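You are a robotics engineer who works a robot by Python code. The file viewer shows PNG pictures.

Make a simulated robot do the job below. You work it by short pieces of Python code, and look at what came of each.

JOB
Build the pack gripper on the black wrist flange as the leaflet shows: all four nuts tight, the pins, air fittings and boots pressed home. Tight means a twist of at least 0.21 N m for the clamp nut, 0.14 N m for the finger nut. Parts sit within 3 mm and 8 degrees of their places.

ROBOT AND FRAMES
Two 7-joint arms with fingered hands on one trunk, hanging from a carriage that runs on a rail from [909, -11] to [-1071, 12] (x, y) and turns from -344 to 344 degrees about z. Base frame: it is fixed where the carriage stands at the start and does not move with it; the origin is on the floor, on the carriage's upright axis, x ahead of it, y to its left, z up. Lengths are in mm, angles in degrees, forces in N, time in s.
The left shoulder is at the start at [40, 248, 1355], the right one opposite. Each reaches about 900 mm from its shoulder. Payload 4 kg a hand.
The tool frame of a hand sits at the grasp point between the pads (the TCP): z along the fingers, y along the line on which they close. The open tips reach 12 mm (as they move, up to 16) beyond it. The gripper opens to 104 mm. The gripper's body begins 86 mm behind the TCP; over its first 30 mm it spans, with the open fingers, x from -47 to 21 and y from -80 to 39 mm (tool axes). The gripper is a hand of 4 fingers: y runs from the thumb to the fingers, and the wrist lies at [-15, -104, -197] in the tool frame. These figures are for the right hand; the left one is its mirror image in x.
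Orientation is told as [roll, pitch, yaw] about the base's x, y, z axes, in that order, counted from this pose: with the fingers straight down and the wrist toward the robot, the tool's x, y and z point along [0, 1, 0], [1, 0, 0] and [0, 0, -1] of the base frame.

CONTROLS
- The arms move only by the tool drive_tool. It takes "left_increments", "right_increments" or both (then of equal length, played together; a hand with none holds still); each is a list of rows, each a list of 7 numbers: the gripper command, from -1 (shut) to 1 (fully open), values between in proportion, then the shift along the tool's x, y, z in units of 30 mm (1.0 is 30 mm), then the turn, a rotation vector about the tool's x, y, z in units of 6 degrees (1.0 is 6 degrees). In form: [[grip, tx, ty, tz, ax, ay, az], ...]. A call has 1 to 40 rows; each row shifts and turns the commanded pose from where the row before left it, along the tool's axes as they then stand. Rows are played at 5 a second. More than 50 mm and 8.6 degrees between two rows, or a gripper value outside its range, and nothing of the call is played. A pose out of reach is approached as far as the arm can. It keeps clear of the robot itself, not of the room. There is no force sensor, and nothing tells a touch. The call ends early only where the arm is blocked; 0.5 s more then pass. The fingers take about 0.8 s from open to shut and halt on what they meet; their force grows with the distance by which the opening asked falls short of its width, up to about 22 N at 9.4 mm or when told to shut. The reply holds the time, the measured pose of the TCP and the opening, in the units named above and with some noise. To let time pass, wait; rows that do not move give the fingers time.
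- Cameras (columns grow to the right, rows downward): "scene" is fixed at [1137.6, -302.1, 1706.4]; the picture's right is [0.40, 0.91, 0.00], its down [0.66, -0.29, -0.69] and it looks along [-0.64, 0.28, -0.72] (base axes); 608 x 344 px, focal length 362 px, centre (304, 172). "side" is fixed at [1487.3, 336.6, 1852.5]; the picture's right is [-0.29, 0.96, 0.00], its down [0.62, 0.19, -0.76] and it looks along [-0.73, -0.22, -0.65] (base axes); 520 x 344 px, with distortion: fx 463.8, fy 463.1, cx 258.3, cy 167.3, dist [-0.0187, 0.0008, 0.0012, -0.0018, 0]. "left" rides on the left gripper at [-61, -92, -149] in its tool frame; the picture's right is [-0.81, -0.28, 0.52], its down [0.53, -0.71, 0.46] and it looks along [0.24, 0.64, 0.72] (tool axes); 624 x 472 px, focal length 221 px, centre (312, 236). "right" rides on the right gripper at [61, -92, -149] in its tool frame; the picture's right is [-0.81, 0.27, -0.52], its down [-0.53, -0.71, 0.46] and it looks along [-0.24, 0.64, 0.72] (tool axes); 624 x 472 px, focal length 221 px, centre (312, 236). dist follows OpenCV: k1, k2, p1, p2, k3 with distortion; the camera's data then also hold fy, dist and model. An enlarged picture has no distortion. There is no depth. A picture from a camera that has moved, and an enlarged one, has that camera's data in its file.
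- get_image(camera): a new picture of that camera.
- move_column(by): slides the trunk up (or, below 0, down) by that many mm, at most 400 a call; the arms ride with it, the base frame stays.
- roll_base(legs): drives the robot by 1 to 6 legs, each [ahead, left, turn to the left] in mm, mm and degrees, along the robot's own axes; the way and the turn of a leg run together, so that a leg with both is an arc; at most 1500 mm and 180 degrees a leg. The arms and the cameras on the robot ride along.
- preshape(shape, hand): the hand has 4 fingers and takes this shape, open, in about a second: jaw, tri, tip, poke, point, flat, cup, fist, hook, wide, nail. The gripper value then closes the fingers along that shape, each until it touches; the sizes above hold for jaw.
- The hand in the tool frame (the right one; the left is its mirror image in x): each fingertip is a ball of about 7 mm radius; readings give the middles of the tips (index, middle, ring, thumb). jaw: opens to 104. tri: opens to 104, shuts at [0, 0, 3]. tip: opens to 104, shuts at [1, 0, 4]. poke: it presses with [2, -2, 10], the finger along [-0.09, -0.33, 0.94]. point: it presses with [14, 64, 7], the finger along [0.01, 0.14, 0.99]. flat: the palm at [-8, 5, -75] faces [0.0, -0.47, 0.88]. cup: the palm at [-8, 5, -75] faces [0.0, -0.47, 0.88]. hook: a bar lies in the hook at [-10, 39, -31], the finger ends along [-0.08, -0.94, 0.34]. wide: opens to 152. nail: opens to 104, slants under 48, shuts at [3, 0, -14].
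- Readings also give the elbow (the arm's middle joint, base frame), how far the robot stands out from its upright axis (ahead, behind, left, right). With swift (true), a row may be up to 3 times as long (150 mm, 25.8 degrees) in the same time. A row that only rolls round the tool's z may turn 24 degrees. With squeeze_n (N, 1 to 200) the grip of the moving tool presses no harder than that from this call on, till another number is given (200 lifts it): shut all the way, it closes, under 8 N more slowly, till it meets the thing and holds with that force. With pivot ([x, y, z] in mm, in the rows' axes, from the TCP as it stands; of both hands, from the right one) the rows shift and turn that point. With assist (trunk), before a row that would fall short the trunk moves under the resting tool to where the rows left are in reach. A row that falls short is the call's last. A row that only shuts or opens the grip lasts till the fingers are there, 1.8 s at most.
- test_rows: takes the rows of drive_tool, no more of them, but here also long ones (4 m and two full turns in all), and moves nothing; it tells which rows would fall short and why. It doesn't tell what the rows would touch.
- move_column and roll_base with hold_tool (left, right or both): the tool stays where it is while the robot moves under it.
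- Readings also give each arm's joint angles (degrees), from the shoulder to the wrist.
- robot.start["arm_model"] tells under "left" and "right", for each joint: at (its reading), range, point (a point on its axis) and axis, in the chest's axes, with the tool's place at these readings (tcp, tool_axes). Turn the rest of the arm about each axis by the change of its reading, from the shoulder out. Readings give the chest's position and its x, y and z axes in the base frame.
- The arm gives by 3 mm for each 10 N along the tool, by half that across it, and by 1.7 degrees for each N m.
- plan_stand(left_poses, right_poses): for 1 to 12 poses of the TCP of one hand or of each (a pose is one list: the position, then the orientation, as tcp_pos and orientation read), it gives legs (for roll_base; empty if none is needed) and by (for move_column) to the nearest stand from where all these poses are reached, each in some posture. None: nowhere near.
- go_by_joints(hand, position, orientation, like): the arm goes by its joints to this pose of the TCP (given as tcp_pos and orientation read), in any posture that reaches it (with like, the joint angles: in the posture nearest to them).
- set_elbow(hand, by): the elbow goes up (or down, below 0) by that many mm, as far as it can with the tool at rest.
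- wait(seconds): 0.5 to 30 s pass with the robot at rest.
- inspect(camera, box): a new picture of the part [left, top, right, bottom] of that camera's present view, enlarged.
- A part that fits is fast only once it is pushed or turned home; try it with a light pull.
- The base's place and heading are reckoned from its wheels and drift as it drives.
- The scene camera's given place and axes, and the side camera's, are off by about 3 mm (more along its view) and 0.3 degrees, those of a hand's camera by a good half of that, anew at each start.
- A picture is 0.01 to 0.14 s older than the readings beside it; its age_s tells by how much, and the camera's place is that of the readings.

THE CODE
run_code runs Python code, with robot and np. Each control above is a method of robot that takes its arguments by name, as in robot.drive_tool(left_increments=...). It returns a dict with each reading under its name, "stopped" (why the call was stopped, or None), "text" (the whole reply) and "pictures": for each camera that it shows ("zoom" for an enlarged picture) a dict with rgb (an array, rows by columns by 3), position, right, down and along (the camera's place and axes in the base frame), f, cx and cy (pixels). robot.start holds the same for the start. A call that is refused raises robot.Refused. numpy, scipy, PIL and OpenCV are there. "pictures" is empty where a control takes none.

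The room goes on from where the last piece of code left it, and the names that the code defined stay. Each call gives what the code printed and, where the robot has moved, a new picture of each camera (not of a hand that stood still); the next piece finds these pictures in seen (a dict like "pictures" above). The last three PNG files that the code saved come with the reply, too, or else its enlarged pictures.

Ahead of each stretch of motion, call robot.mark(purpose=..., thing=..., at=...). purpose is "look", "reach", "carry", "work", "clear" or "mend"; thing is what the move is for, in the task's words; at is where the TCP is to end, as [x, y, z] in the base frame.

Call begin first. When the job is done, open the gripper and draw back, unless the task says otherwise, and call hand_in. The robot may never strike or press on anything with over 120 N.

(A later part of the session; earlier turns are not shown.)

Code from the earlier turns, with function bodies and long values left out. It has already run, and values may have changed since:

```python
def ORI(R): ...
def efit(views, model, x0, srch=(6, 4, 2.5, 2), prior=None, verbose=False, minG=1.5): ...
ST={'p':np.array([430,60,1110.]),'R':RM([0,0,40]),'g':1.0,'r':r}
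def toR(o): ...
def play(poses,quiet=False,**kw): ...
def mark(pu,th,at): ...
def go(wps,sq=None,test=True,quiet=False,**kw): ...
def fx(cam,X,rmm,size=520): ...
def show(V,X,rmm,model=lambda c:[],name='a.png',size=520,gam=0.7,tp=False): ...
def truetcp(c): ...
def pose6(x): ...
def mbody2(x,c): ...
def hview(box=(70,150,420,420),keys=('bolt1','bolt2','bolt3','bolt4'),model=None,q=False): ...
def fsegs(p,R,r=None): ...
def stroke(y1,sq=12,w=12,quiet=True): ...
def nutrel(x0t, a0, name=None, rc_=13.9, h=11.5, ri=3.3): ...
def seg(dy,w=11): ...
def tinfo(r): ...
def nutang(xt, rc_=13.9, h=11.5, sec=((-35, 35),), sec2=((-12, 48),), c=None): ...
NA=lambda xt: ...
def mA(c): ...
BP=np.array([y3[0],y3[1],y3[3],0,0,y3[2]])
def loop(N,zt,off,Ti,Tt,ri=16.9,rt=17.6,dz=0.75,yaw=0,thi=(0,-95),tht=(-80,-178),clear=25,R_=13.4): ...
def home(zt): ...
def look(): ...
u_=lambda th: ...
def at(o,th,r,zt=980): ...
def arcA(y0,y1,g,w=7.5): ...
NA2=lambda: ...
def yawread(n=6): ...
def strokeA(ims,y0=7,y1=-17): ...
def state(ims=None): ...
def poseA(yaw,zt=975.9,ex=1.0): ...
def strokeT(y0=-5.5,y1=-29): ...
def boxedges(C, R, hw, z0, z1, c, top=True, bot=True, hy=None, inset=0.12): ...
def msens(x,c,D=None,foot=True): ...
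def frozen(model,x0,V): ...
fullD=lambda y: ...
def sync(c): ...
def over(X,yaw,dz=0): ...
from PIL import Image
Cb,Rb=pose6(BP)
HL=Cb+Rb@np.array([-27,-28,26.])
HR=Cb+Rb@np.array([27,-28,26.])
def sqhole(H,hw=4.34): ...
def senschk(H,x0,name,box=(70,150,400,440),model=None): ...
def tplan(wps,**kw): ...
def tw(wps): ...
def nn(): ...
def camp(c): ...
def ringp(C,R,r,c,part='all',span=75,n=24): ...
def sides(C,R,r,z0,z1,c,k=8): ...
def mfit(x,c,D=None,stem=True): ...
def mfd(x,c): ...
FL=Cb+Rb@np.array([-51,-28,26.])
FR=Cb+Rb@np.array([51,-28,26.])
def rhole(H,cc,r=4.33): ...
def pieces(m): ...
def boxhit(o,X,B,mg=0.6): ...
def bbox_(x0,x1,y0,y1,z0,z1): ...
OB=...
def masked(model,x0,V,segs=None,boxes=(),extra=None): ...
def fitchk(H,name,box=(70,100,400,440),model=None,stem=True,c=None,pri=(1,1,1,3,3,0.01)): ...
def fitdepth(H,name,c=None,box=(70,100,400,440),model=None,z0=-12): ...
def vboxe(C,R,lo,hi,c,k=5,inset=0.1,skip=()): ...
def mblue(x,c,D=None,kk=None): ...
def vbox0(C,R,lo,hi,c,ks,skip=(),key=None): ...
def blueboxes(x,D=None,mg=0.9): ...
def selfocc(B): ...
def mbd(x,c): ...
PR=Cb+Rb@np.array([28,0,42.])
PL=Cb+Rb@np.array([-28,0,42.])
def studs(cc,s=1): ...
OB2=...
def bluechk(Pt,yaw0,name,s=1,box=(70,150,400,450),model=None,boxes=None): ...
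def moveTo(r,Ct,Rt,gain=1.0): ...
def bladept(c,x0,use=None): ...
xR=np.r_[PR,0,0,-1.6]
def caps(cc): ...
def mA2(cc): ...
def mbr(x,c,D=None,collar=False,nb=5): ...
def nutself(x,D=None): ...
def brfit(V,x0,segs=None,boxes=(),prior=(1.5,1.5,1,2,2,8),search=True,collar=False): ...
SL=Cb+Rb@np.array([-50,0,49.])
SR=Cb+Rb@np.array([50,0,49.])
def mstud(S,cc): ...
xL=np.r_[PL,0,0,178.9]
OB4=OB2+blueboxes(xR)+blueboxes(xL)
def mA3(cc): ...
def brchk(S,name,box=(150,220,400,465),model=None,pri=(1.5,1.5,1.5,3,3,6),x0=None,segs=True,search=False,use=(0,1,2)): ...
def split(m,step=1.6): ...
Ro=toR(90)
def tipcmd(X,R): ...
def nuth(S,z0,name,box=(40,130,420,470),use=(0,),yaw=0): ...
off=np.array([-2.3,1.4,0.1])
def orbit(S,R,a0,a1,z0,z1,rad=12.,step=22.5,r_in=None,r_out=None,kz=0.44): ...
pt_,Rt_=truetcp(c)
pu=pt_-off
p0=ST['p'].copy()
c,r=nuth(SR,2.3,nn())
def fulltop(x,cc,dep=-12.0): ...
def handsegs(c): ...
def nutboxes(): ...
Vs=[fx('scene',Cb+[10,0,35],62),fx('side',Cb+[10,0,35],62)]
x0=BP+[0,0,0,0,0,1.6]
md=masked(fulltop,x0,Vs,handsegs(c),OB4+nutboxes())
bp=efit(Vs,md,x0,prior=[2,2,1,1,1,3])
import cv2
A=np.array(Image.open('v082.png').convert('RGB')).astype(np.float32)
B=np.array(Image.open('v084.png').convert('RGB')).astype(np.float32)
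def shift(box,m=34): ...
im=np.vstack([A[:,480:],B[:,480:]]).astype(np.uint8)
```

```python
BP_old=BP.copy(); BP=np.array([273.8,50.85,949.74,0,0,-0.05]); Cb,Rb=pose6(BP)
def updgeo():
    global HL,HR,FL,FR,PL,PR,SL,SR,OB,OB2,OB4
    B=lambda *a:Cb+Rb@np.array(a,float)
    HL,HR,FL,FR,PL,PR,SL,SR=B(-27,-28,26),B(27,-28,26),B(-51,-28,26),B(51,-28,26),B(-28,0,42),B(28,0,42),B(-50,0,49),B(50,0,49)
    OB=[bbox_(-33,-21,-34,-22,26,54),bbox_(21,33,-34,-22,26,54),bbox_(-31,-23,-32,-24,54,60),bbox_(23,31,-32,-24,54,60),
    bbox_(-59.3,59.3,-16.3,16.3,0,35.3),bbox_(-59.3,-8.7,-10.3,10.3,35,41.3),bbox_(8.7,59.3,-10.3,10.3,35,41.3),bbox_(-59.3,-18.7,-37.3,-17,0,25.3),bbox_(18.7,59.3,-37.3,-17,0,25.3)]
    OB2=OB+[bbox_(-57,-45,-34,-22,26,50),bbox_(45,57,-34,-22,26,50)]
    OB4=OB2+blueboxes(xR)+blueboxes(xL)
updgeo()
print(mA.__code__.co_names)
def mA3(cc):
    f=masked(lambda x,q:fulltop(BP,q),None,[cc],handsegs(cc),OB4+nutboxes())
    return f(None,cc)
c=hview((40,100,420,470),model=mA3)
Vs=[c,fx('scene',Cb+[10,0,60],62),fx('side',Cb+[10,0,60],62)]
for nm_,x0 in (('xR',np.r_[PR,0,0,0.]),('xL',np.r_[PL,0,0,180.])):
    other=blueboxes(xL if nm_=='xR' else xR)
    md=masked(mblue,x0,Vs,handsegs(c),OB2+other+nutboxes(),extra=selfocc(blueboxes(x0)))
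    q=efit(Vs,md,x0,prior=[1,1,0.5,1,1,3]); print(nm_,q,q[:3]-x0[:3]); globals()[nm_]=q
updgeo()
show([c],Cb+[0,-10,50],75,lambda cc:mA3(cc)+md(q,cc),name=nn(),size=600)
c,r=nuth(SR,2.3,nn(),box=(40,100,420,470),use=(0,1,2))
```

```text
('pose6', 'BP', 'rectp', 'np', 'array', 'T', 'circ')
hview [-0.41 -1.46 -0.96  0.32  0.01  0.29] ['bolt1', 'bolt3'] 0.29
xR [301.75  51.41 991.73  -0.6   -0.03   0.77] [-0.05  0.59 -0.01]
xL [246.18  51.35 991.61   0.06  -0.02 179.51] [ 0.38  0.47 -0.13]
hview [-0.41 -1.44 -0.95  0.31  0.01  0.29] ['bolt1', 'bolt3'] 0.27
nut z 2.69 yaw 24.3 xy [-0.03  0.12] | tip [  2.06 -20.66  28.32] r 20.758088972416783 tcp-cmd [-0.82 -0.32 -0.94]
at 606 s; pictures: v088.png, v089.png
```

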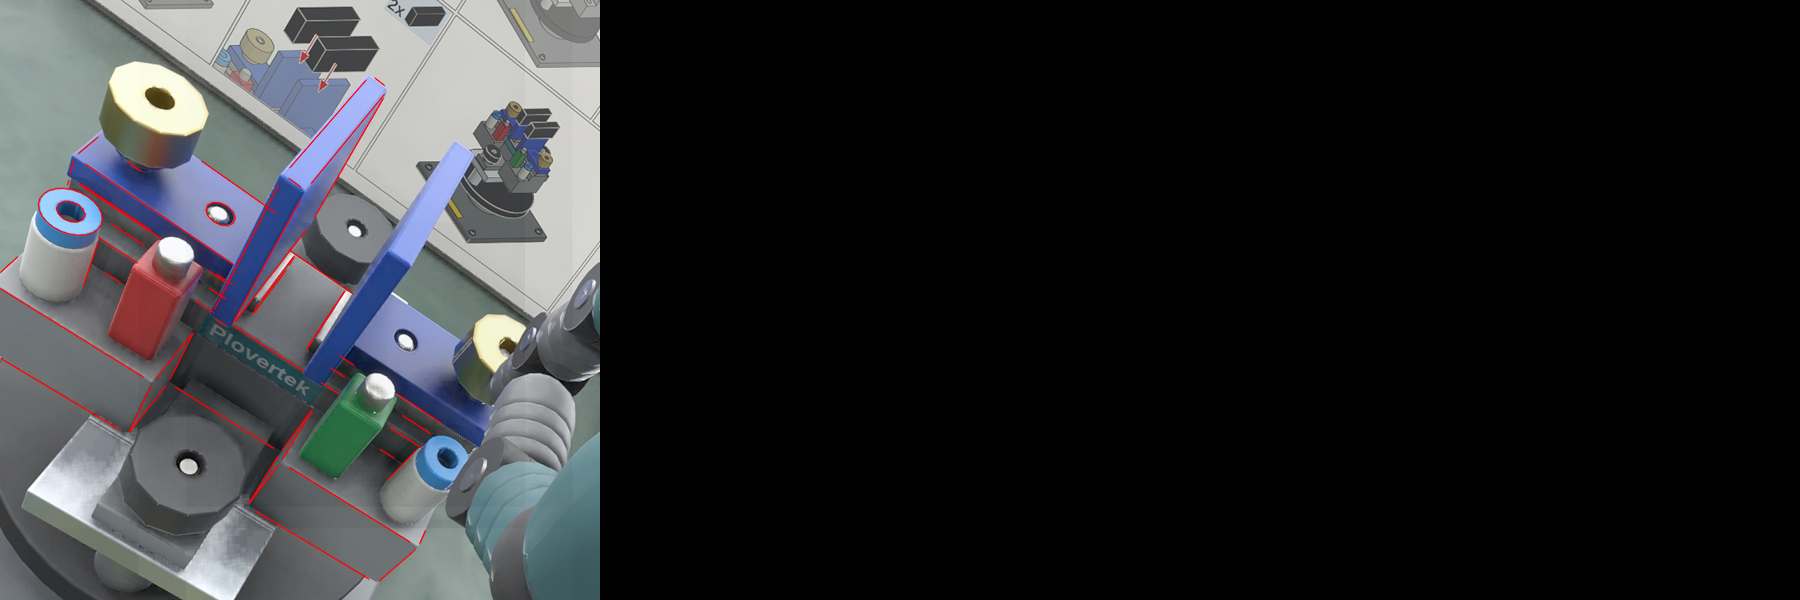

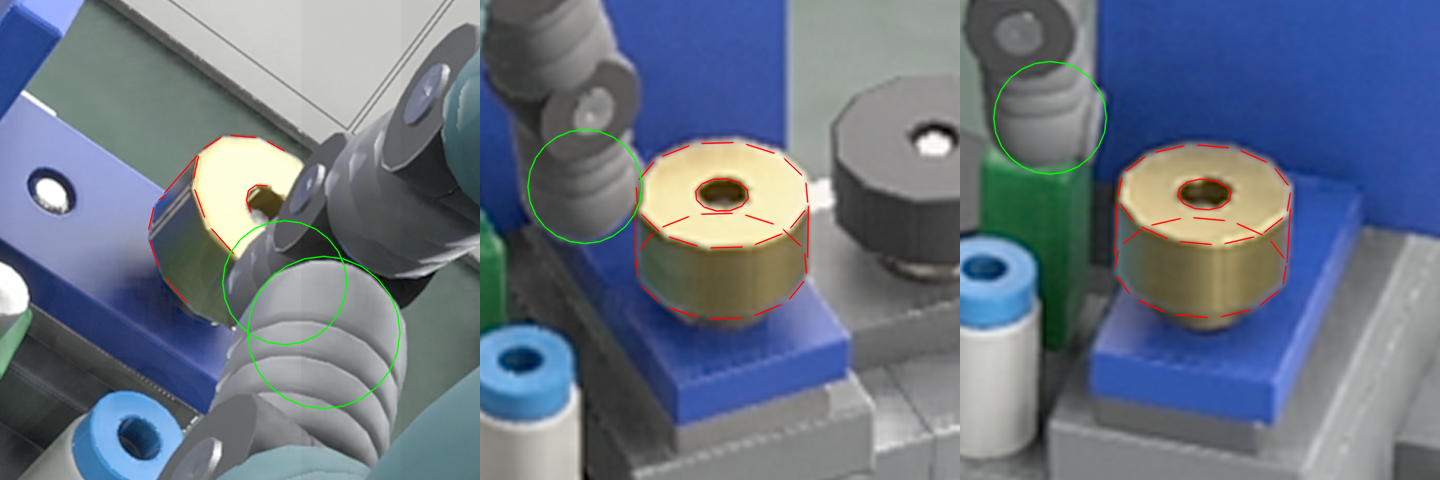

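```python
off=np.array([-1.2,0.4,-0.5]); tipT=np.array([14.2,62.7,-0.6])
EA=[270,247.5,225,202.5,180,157.5,135,112.5,90,67.5,45,22.5,0,-22.5,-45,-67.5,-90]
ER=[20.5,20.5,19.5,15,11.5,10,9.2,9,9,9,9.2,10,11.5,15,19.5,20.5,20.5]
def egg(S,R,i0,i1,ztop,dep=4.0,dr=0.):
    """rows i0+1..i1 (16 a round); angles are counted in the hand's frame (90 = pad side)"""
    ps=[]; yw=ORI(R)[2]
    for i in range(i0+1,i1+1):
        k=i%16; a=EA[k]; rr=ER[k]+(dr if ER[k]<16 else 0)
        A_=np.radians(a+yw-90); u=np.array([np.cos(A_),np.sin(A_),0])
        zt=ztop(i) if callable(ztop) else ztop
        X=np.array([S[0],S[1],S[2]+zt-dep])+rr*u
        X[2]-=0.44*max(0,16.0-rr)*np.sin(np.radians(a))*0.7
        ps.append((tipcmd(X,R),R,-1))
    return ps
mark('work','finger nut',egg(SR,Ro,7,8,19)[0][0])
ps=egg(SR,Ro,0,8,18.9)
ps=[(ps[0][0]+[4,0,7],Ro,-1),(ps[0][0]+[0,0,1.5],Ro,-1)]+ps[1:]
play(ps)
c,r=nuth(SR,2.5,nn(),box=(40,100,420,470),use=(0,1,2))
```

```text
t 607.9 tcp [336.7, 1.3, 1012.2] [-0.3, -0.5, 90.2] err [-2.5  4.6  0.8] w 0.2 | q [33.7, 51.8, -96.6, 123.7, 20.5, -35.3, 14.4] elbow [385.2, -430.8, 1344.1]
   tips [[11.5, 67.8, -1.5], [-9.1, -6.5, -56.5], [-24.8, -9.6, -63.2], [17.3, 30.8, -27.3]] chest [110.7, -0.1, 1531.7] stopped: None
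hview [-0.2  -1.7  -0.69  0.28  0.01  0.13] ['bolt1', 'bolt3'] 0.29
nut z 2.58 yaw 3.9 xy [0.16 0.01] | tip [ 0.47 15.84 15.42] r 15.842578204737567 tcp-cmd [-3.06  2.22  0.41]
at 608 s; pictures: scene, right, side, v090.png
```

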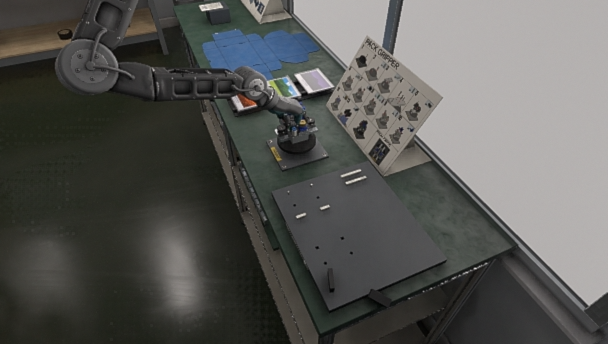

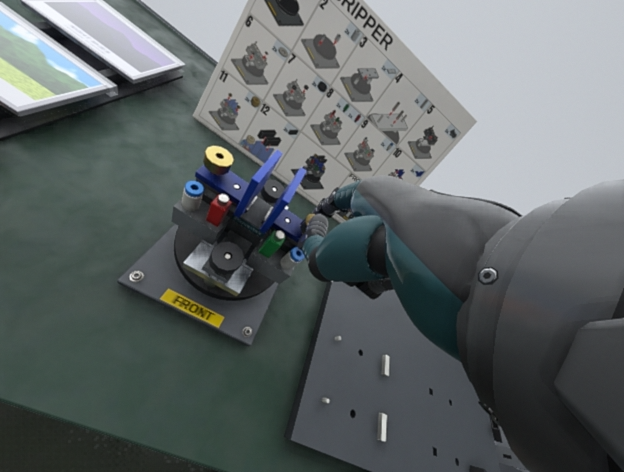

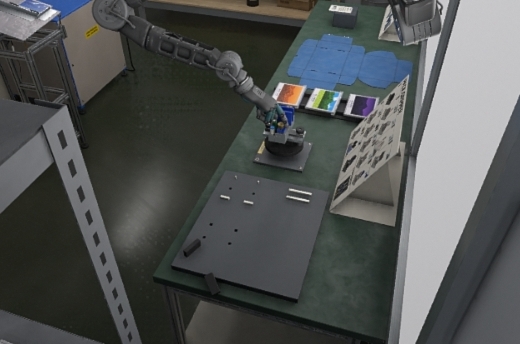

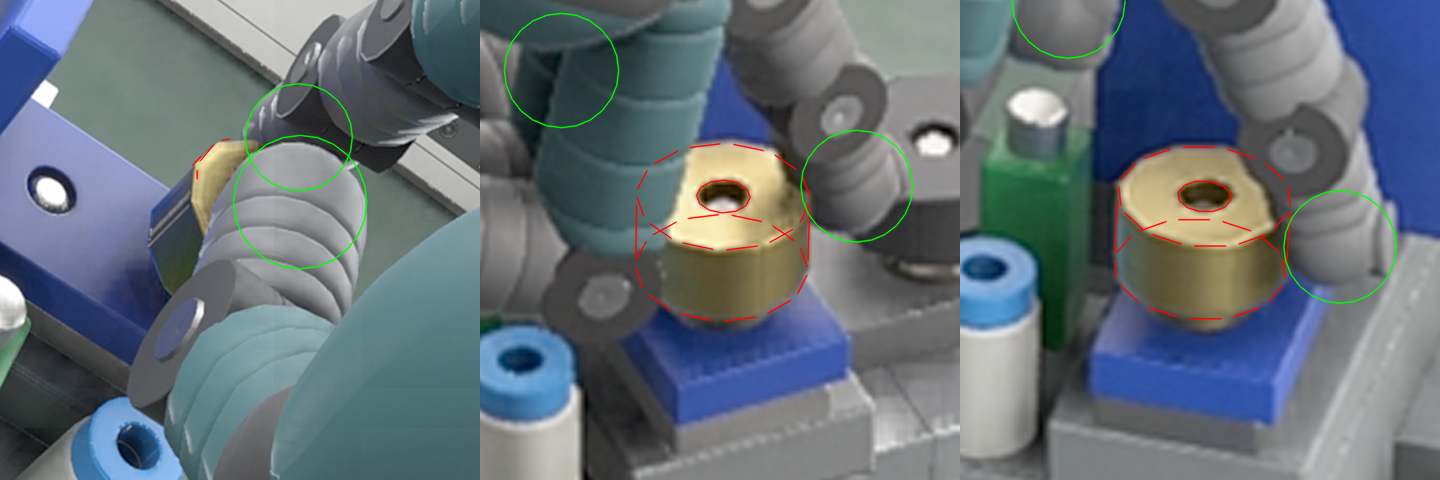

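```python
ps=egg(SR,Ro,8,31,lambda i:18.7-0.5*(i-8)/16,dep=4.3,dr=-0.5)
play(ps)
c,r=nuth(SR,2.0,nn(),box=(40,100,420,470),use=(0,1,2))
```

```text
t 612.9 tcp [345.1, -31.5, 1011.6] [-0.3, -0.2, 89.7] err [-1.9 -0.3 -0.7] w 96.3 | q [33.6, 57.2, -96.5, 124.8, 22.6, -31.8, 11.5] elbow [377.6, -452.9, 1362.9]
   tips [[14.3, 61.9, -0.1], [-9.1, -6.5, -56.5], [-24.8, -9.6, -63.2], [17.3, 30.8, -27.3]] chest [110.7, -0.6, 1531.7] stopped: None
hview [-0.16 -0.06 -0.81  0.38 -0.    0.29] ['bolt1', 'bolt3'] 0.26
nut z 1.72 yaw 3.1 xy [0.   0.01] | tip [  7.83 -20.95  13.03] r 22.36169426452706 tcp-cmd [-1.04 -0.79 -1.2 ]
at 613 s; pictures: scene, right, side, v091.png
```

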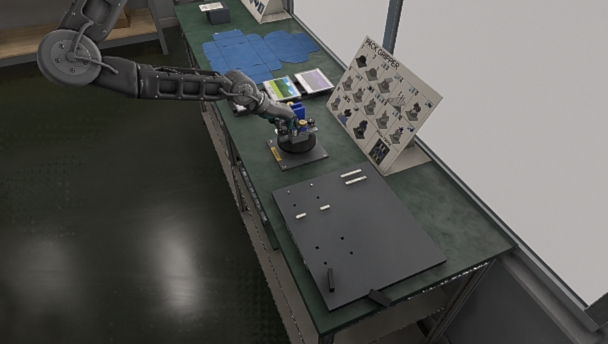

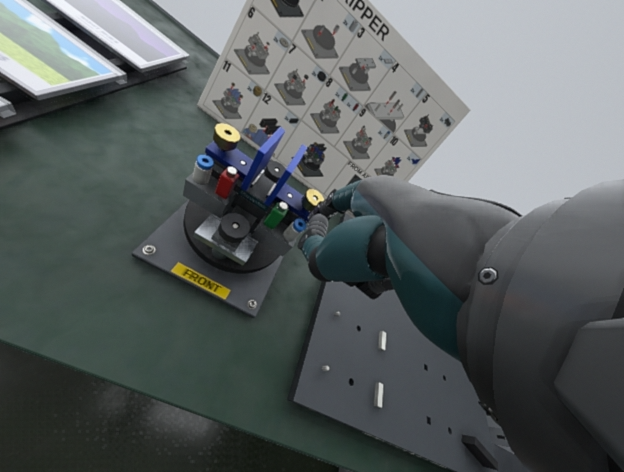

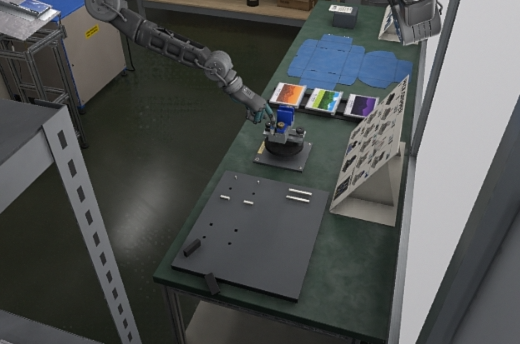

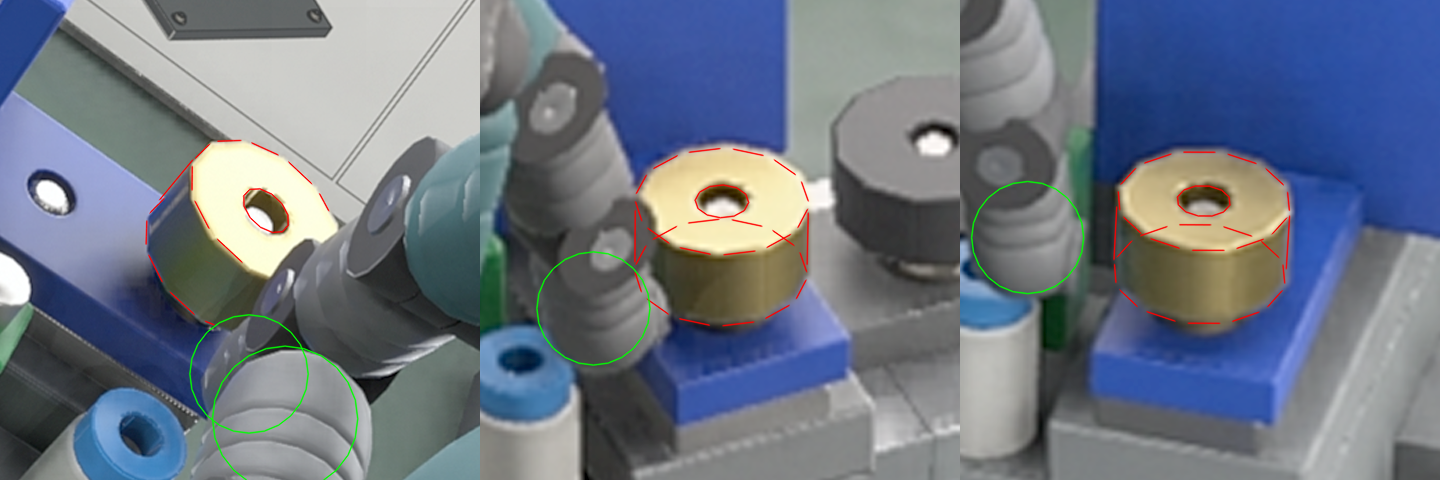

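```python
ps=egg(SR,Ro,15,47,lambda i:18.0-0.57*(i-16)/16,dep=4.0,dr=-0.5)
play(ps)
c,r=nuth(SR,0.6,nn(),box=(40,100,420,470),use=(0,1,2))
```

```text
t 619.7 tcp [345.0, -30.0, 1010.6] [-0.5, -0.2, 89.7] err [-2.   1.2 -0.9] w 96.3 | q [33.6, 57.0, -96.6, 124.6, 22.3, -31.8, 11.7] elbow [379.7, -450.7, 1359.1]
   tips [[14.3, 61.9, -0.1], [-9.1, -6.5, -56.5], [-24.8, -9.6, -63.2], [17.3, 30.8, -27.3]] chest [110.8, -0.5, 1531.6] stopped: None
hview [ 0.21 -1.09 -1.    0.32  0.01  0.27] ['bolt1', 'bolt3'] 0.26
nut z 1.04 yaw 12.3 xy [-0.   -0.01] | tip [  7.49 -20.03  11.79] r 21.386965121844742 tcp-cmd [-1.41  0.12 -1.61]
at 620 s; pictures: scene, side, v092.png
```

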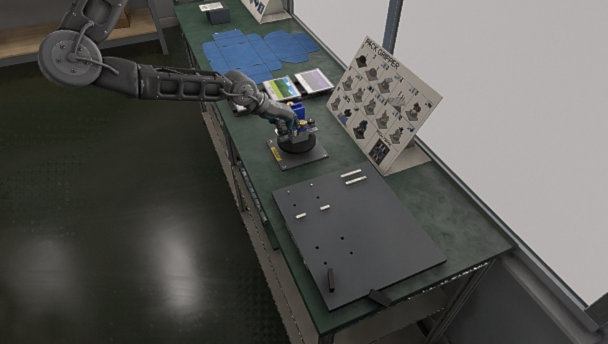

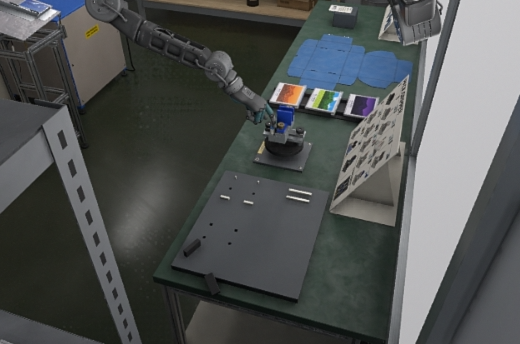

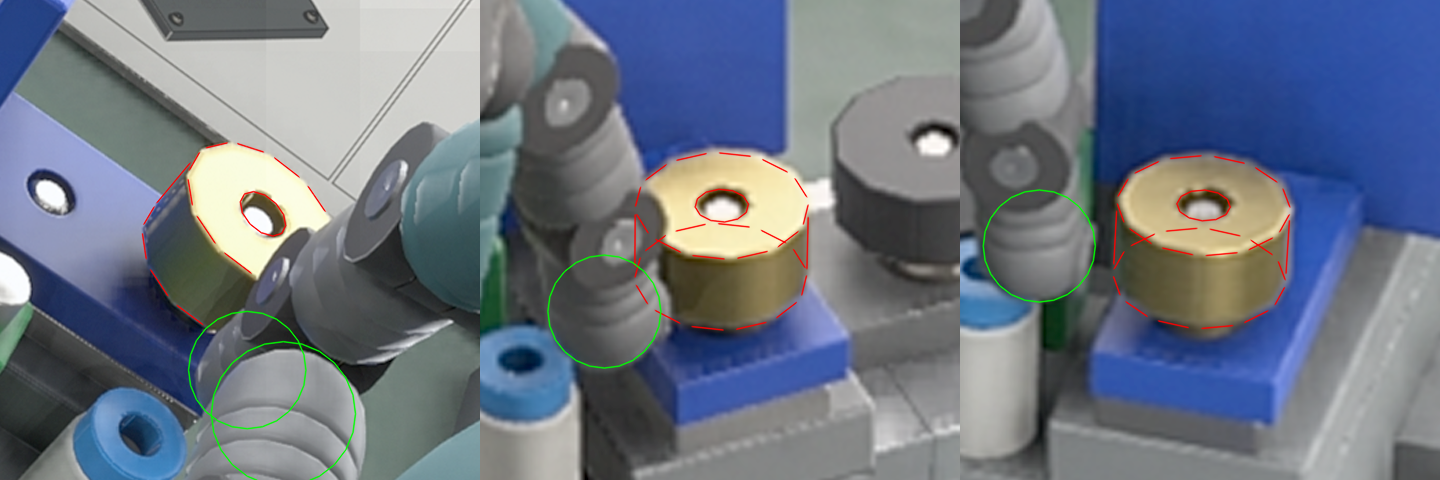

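```python
ps=egg(SR,Ro,15,31,lambda i:17.3-0.5*(i-16)/16,dep=3.6,dr=-1.5)
play(ps)
c,r=nuth(SR,0.6,nn(),box=(40,100,420,470),use=(0,1,2))
V=[fx('scene',SR+[0,0,5],20),fx('side',SR+[0,0,5],20)]
show(V,SR+[0,0,5],16,lambda cc:ringp(SR,Rb,6.6,cc,'front',70),name=nn(),size=600,gam=0.6)
```

```text
t 623.4 tcp [346.3, -28.9, 1011.0] [-0.5, -0.3, 89.7] err [-0.7  2.3 -0.9] w 0.0 | q [34.4, 56.8, -97.5, 124.5, 21.9, -31.6, 12.4] elbow [382.0, -450.4, 1362.6]
   tips [[14.1, 63.1, -0.2], [-9.1, -6.5, -56.5], [-24.8, -9.6, -63.2], [17.3, 30.8, -27.3]] chest [110.6, -1.3, 1532.5] stopped: None
hview [ 0.38 -1.37 -0.71  0.27  0.01  0.29] ['bolt1', 'bolt3'] 0.25
nut z 0.79 yaw 25.5 xy [-0.04  0.03] | tip [  8.13 -18.26  12.73] r 19.990312012976542 tcp-cmd [-0.94  0.7  -1.14]
at 623 s; pictures: scene, right, side, v093.png, v094.png
```

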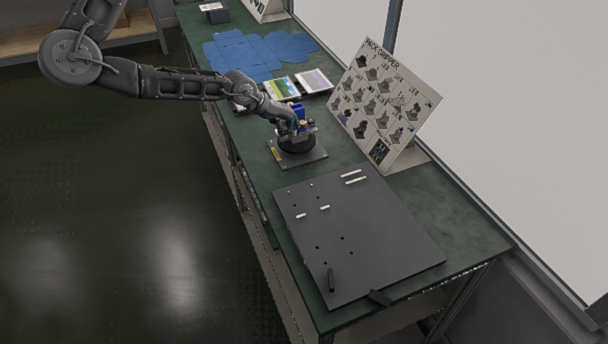

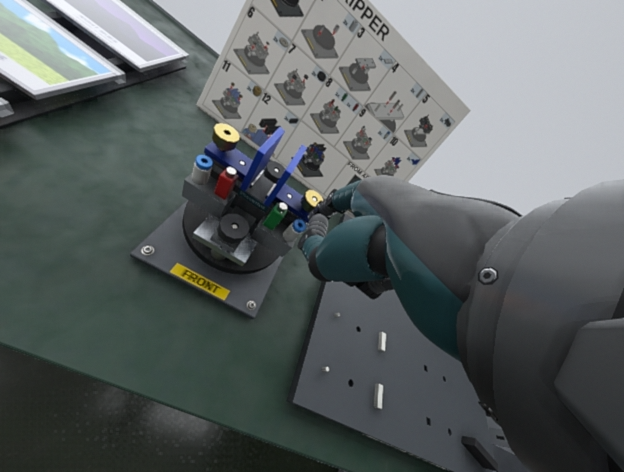

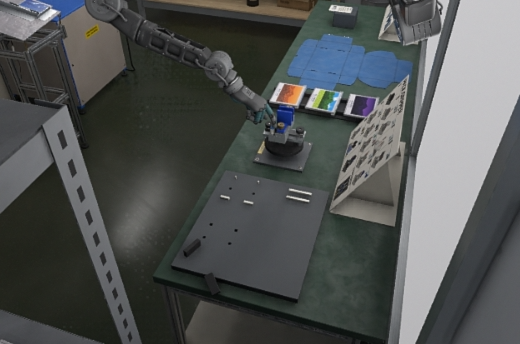

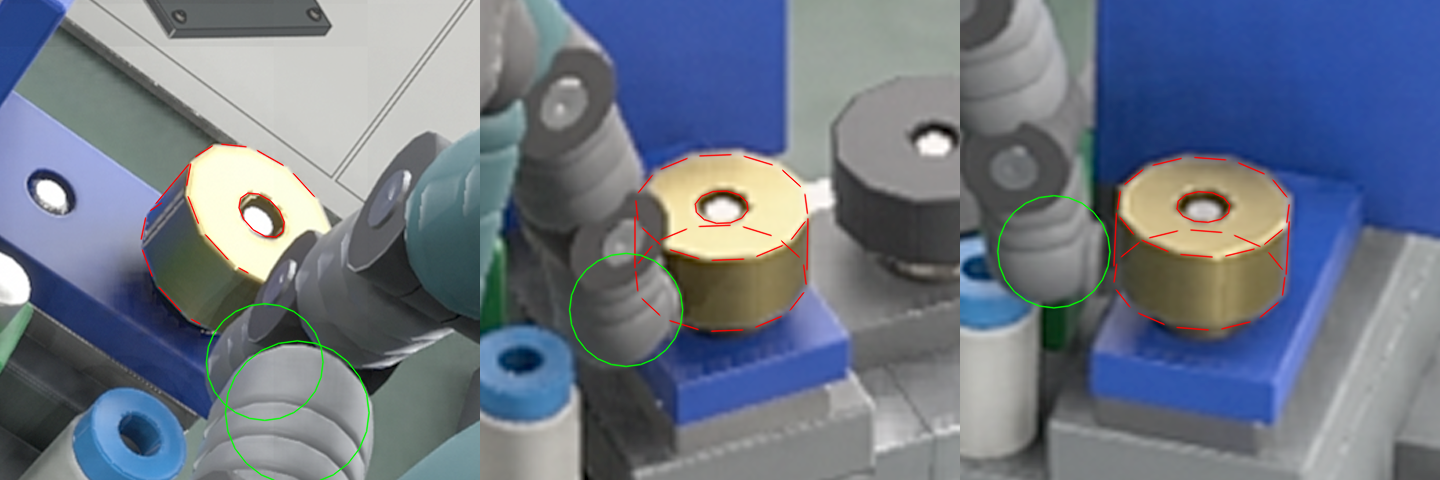

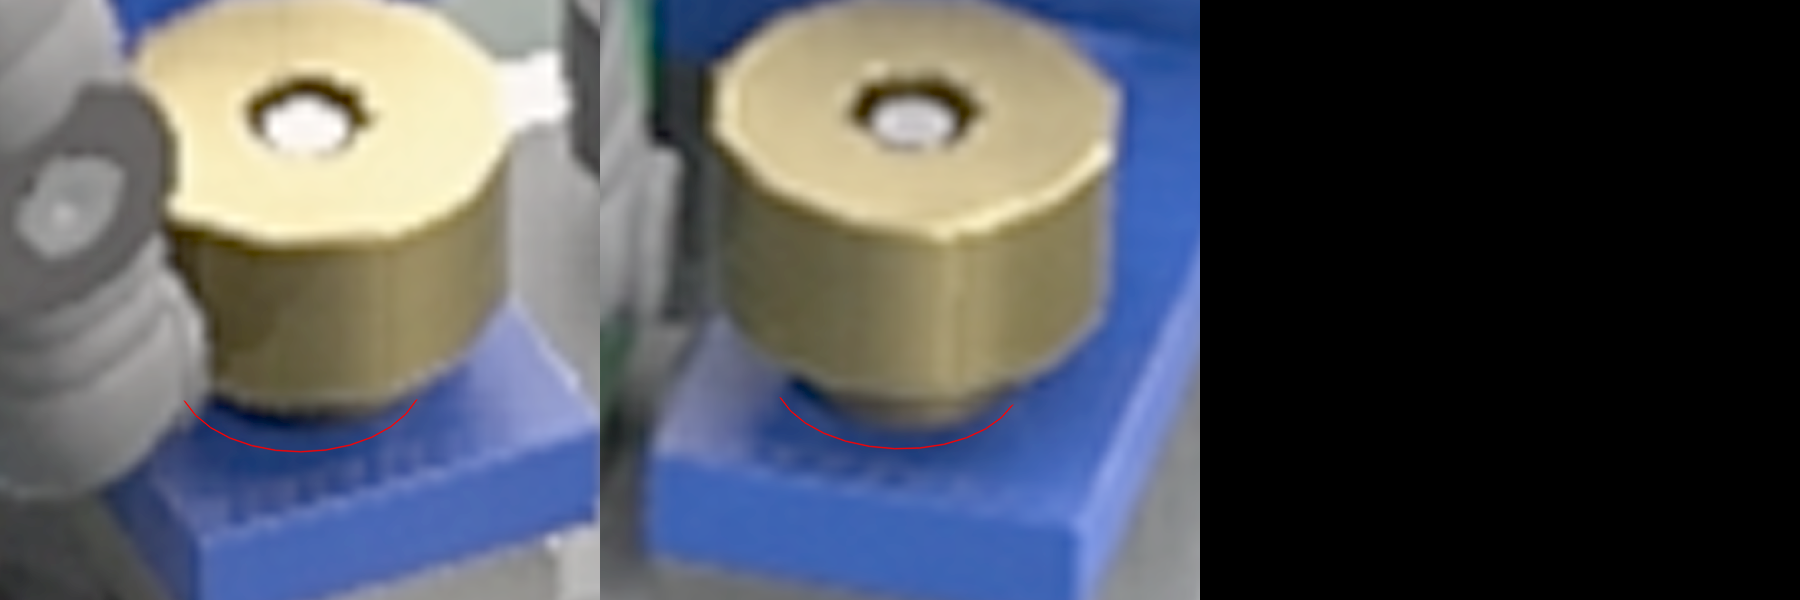

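```python
ps=egg(SR,Ro,15,31,lambda i:17.05-0.5*(i-16)/16,dep=5.3,dr=-0.5)
ps=[(p+[0,0,max(0,SR[2]+12.3-(p[2]+off[2]+0.6))*(ER[(16+i)%16]>16)],R_,g_) for i,(p,R_,g_) in enumerate(ps)]
play(ps)
c,r=nuth(SR,0.4,nn(),box=(40,100,420,470),use=(0,1,2))
```

```text
t 626.9 tcp [346.4, -29.9, 1010.6] [-0.5, -0.2, 89.8] err [-0.6  1.3 -0.3] w 0.0 | q [33.7, 56.9, -96.8, 124.3, 22.3, -31.5, 11.7] elbow [380.2, -451.3, 1363.2]
   tips [[14.1, 63.1, -0.2], [-9.1, -6.5, -56.5], [-24.8, -9.6, -63.2], [17.3, 30.8, -27.3]] chest [110.5, -1.5, 1532.5] stopped: None
hview [-0.07 -1.59 -1.07  0.3   0.02  0.22] ['bolt1', 'bolt3'] 0.26
nut z 0.42 yaw 17.6 xy [-0.01 -0.01] | tip [  8.37 -19.22  11.56] r 20.96176697019136 tcp-cmd [-0.73 -0.26 -1.37]
at 627 s; pictures: scene, side, v095.png
```

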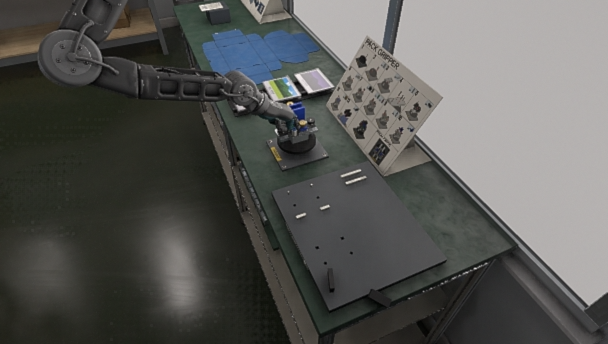

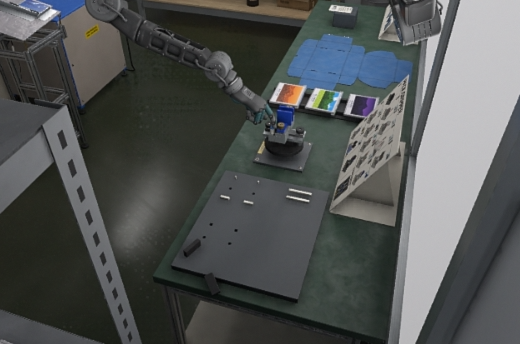

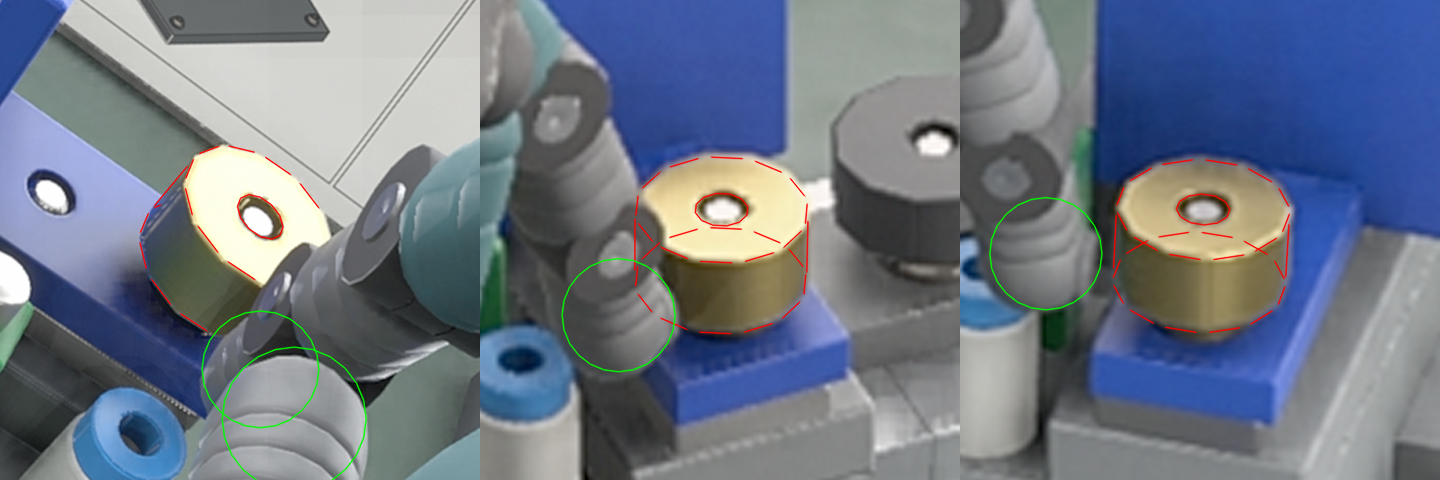

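```python
def eggs(S,R,n,zt0,rate=0.38,dep=5.0,dr=-0.5,zmin=12.3,skip=()):
    ps=egg(S,R,15,15+16*n,lambda i:zt0-rate*(i-16)/16,dep=dep,dr=dr); out=[]
    for i,(p,R_,g_) in enumerate(ps):
        k=(16+i)%16
        if k in skip: continue
        if ER[k]>16: p=p+[0,0,max(0,S[2]+zmin-(p[2]+off[2]+0.6))]
        out.append((p,R_,g_))
    return out
play(eggs(SR,Ro,1,16.65))
c,r=nuth(SR,0.1,nn(),box=(40,100,420,470),use=(0,1,2))
```

```text
t 630.7 tcp [347.4, -29.4, 1011.3] [-0.5, -0.2, 89.7] err [0.4 1.8 0.4] w 0.0 | q [33.2, 56.9, -96.0, 124.3, 22.9, -31.7, 11.0] elbow [374.2, -455.9, 1362.6]
   tips [[13.1, 62.7, 0.2], [-9.1, -6.5, -56.5], [-24.8, -9.6, -63.2], [17.3, 30.8, -27.3]] chest [110.5, -1.4, 1532.5] stopped: None
hview [ 0.19 -1.29 -0.96  0.34  0.02  0.29] ['bolt1', 'bolt3'] 0.25
nut z 0.08 yaw 9.3 xy [0.03 0.01] | tip [ 10.52 -19.06  11.94] r 21.769766935301895 tcp-cmd [ 0.42  0.29 -0.61]
at 631 s; pictures: scene, side, v096.png
```

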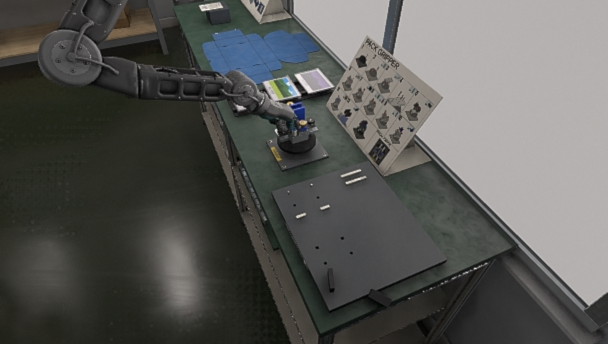

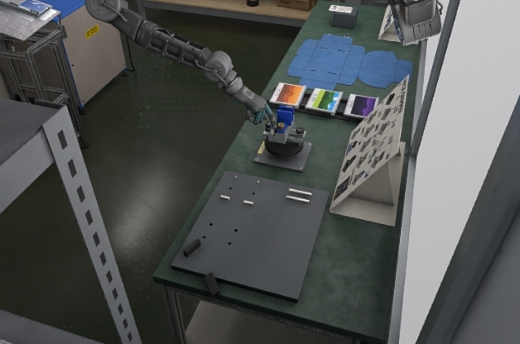

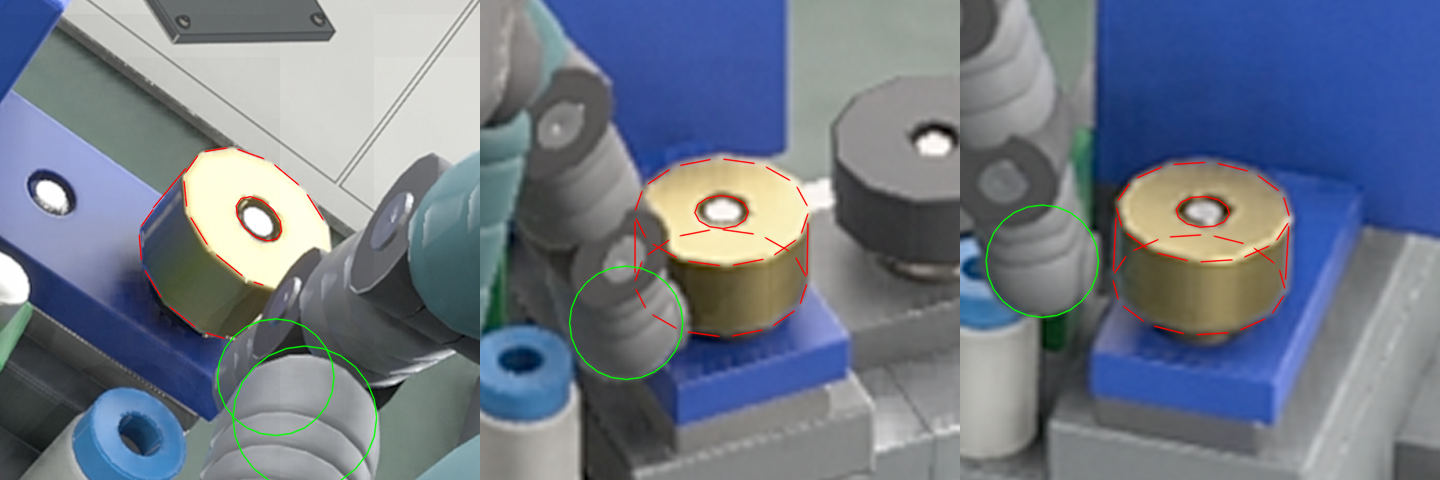

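```python
play(eggs(SR,Ro,1,16.3,rate=0.2))
c,r=nuth(SR,-0.1,nn(),box=(40,100,420,470),use=(0,1,2))
```

```text
t 634.3 tcp [347.9, -29.6, 1008.7] [-0.5, -0.3, 89.8] err [ 0.9  1.6 -2.2] w 96.0 | q [33.9, 56.8, -96.9, 124.1, 22.4, -31.4, 11.7] elbow [377.0, -453.2, 1362.5]
   tips [[13.1, 62.7, 0.2], [-9.1, -6.5, -56.5], [-24.8, -9.6, -63.2], [17.3, 30.8, -27.3]] chest [110.5, -1.4, 1532.8] stopped: None
hview [-0.35 -1.52 -0.74  0.29  0.02  0.22] ['bolt1', 'bolt3'] 0.27
nut z -0.24 yaw 15.4 xy [ 0.03 -0.01] | tip [ 10.47 -19.28  10.57] r 21.939401735699125 tcp-cmd [ 0.38  0.07 -2.  ]
at 634 s; pictures: scene, right, side, v097.png
```

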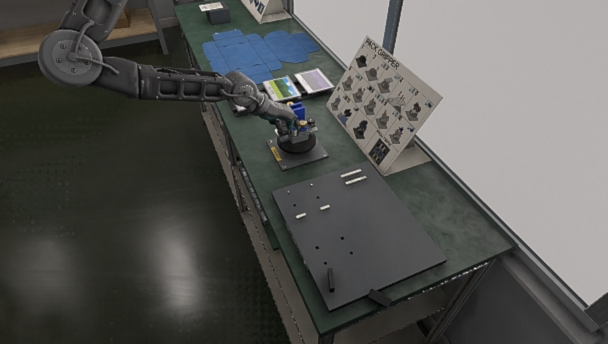

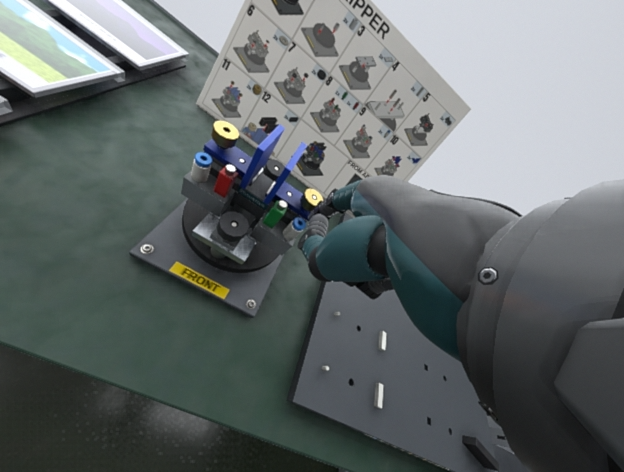

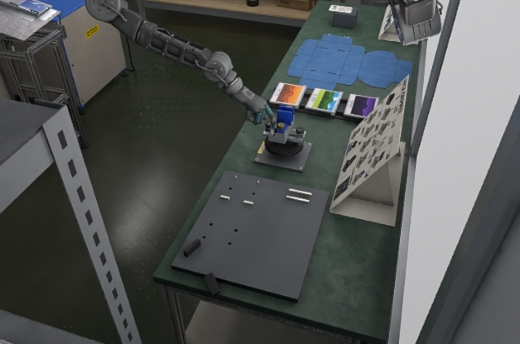

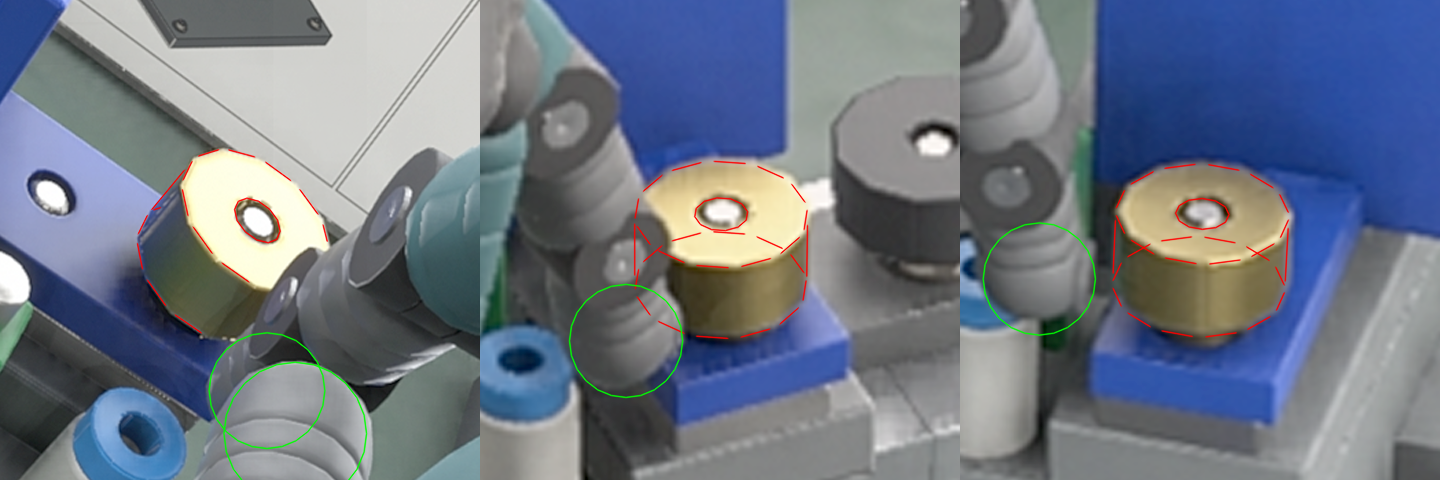

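```python
off=np.array([-1.0,0.6,-0.8]); tipT=np.array([14.0,62.8,-0.3])
R6=toR(60)
first=eggs(SL,R6,1,19.95)
st=egg(SL,R6,14,15,19.95,dep=5.0)[0][0]
p0=ST['p'].copy()
mark('reach','finger nut',st)
go([(p0+[0,0,46],90,-1),(st+[0,0,46],60,-1),(st,60,-1)],blend=14)
c,r=nuth(SL,3.7,nn(),box=(100,130,460,440),use=(0,))
```

```text
t 636.3 tcp [203.0, -30.6, 1011.9] [-0.2, -0.1, 59.8] err [ 0.2  0.8 -2.3] w 96.0 | q [-0.8, 50.1, -92.7, 130.1, -34.5, -57.0, 58.7] elbow [262.4, -455.1, 1300.7]
   tips [[13.8, 62.8, -0.6], [-9.1, -6.5, -56.5], [-24.8, -9.6, -63.2], [17.3, 30.8, -27.3]] chest [110.6, -1.4, 1532.4] stopped: None
hview [ 0.09 -0.86 -0.86  0.04  0.    0.07] ['bolt1', 'bolt3', 'bolt4'] 0.41
nut z 3.37 yaw 28.5 xy [-0.01  0.01] | tip [ -1.2  -21.29  13.62] r 21.326470648126502 tcp-cmd [ 0.2  -0.23 -2.57]
at 636 s; pictures: scene, right, side, v098.png
```

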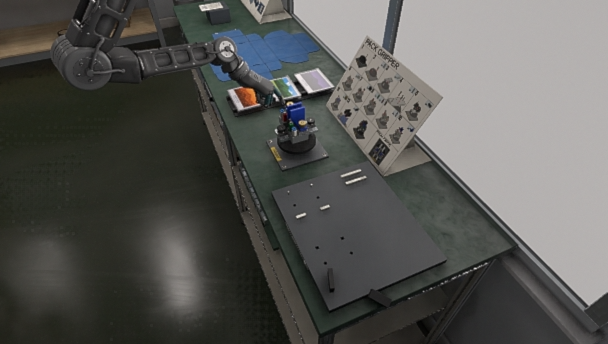

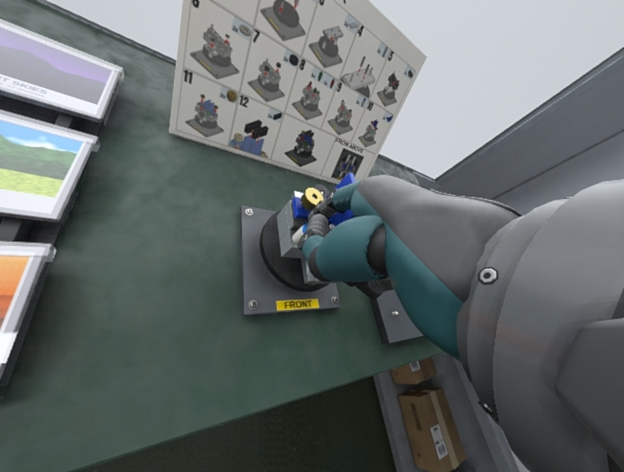

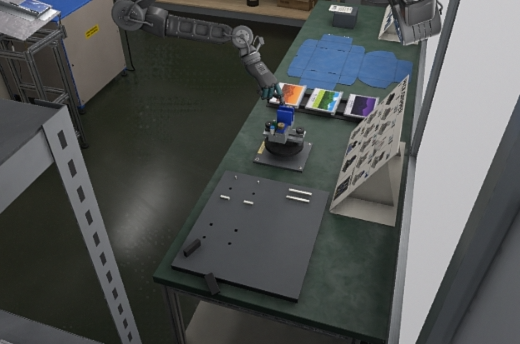

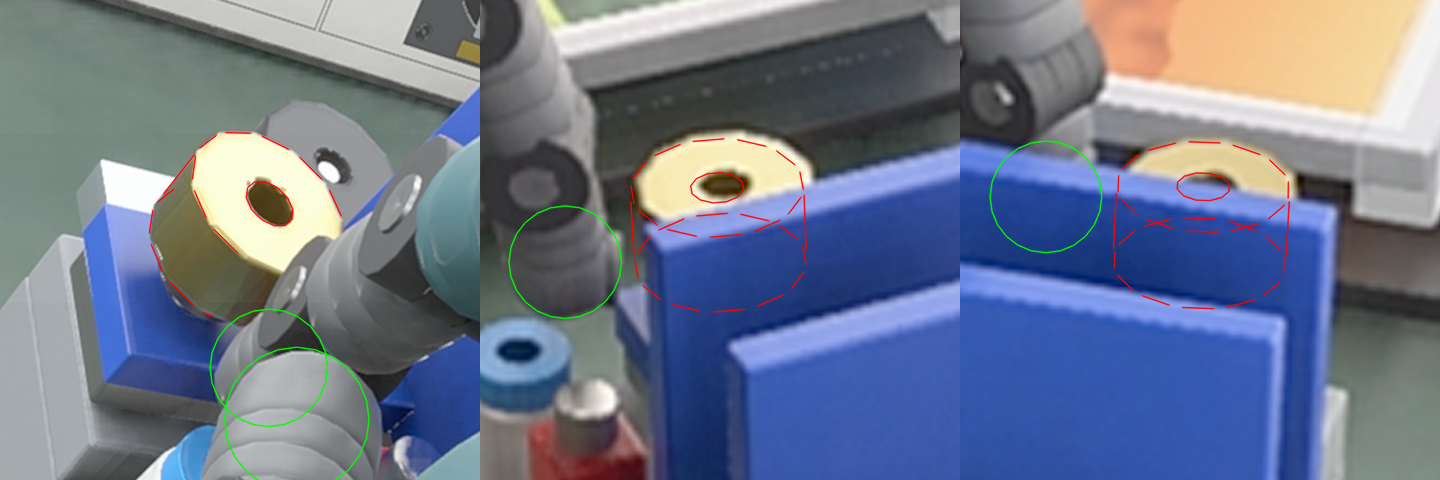

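```python
BP=np.array([273.8,51.2,949.74,0,0,-0.45]); Cb,Rb=pose6(BP); updgeo(); print(SL,SR)
off=np.array([-0.2,0.2,-1.8])
mark('work','finger nut',st)
play(eggs(SL,R6,2,19.9))
c,r=nuth(SL,3.0,nn(),box=(100,130,460,440),use=(0,1,2))
```

```text
[223.8   51.59 998.74] [323.8   50.81 998.74]
t 643.2 tcp [202.7, -29.4, 1012.7] [-0.2, -0.1, 59.8] err [ 0.6  0.9 -1.7] w 96.0 | q [-1.6, 49.8, -92.1, 130.1, -34.6, -57.1, 58.0] elbow [257.2, -454.9, 1301.1]
   tips [[14.3, 61.7, -0.1], [-9.1, -6.5, -56.5], [-24.8, -9.6, -63.2], [17.3, 30.8, -27.3]] chest [110.6, -1.4, 1532.2] stopped: None
hview [-0.78 -0.32 -0.38  0.02 -0.04  0.07] ['bolt1', 'bolt3', 'bolt4'] 0.29
nut z 3.0 yaw 9.5 xy [-0.04 -0.  ] | tip [ -3.48 -20.37  14.44] r 20.662383455337924 tcp-cmd [-0.31  1.   -1.48]
at 643 s; pictures: scene, side, v099.png
```

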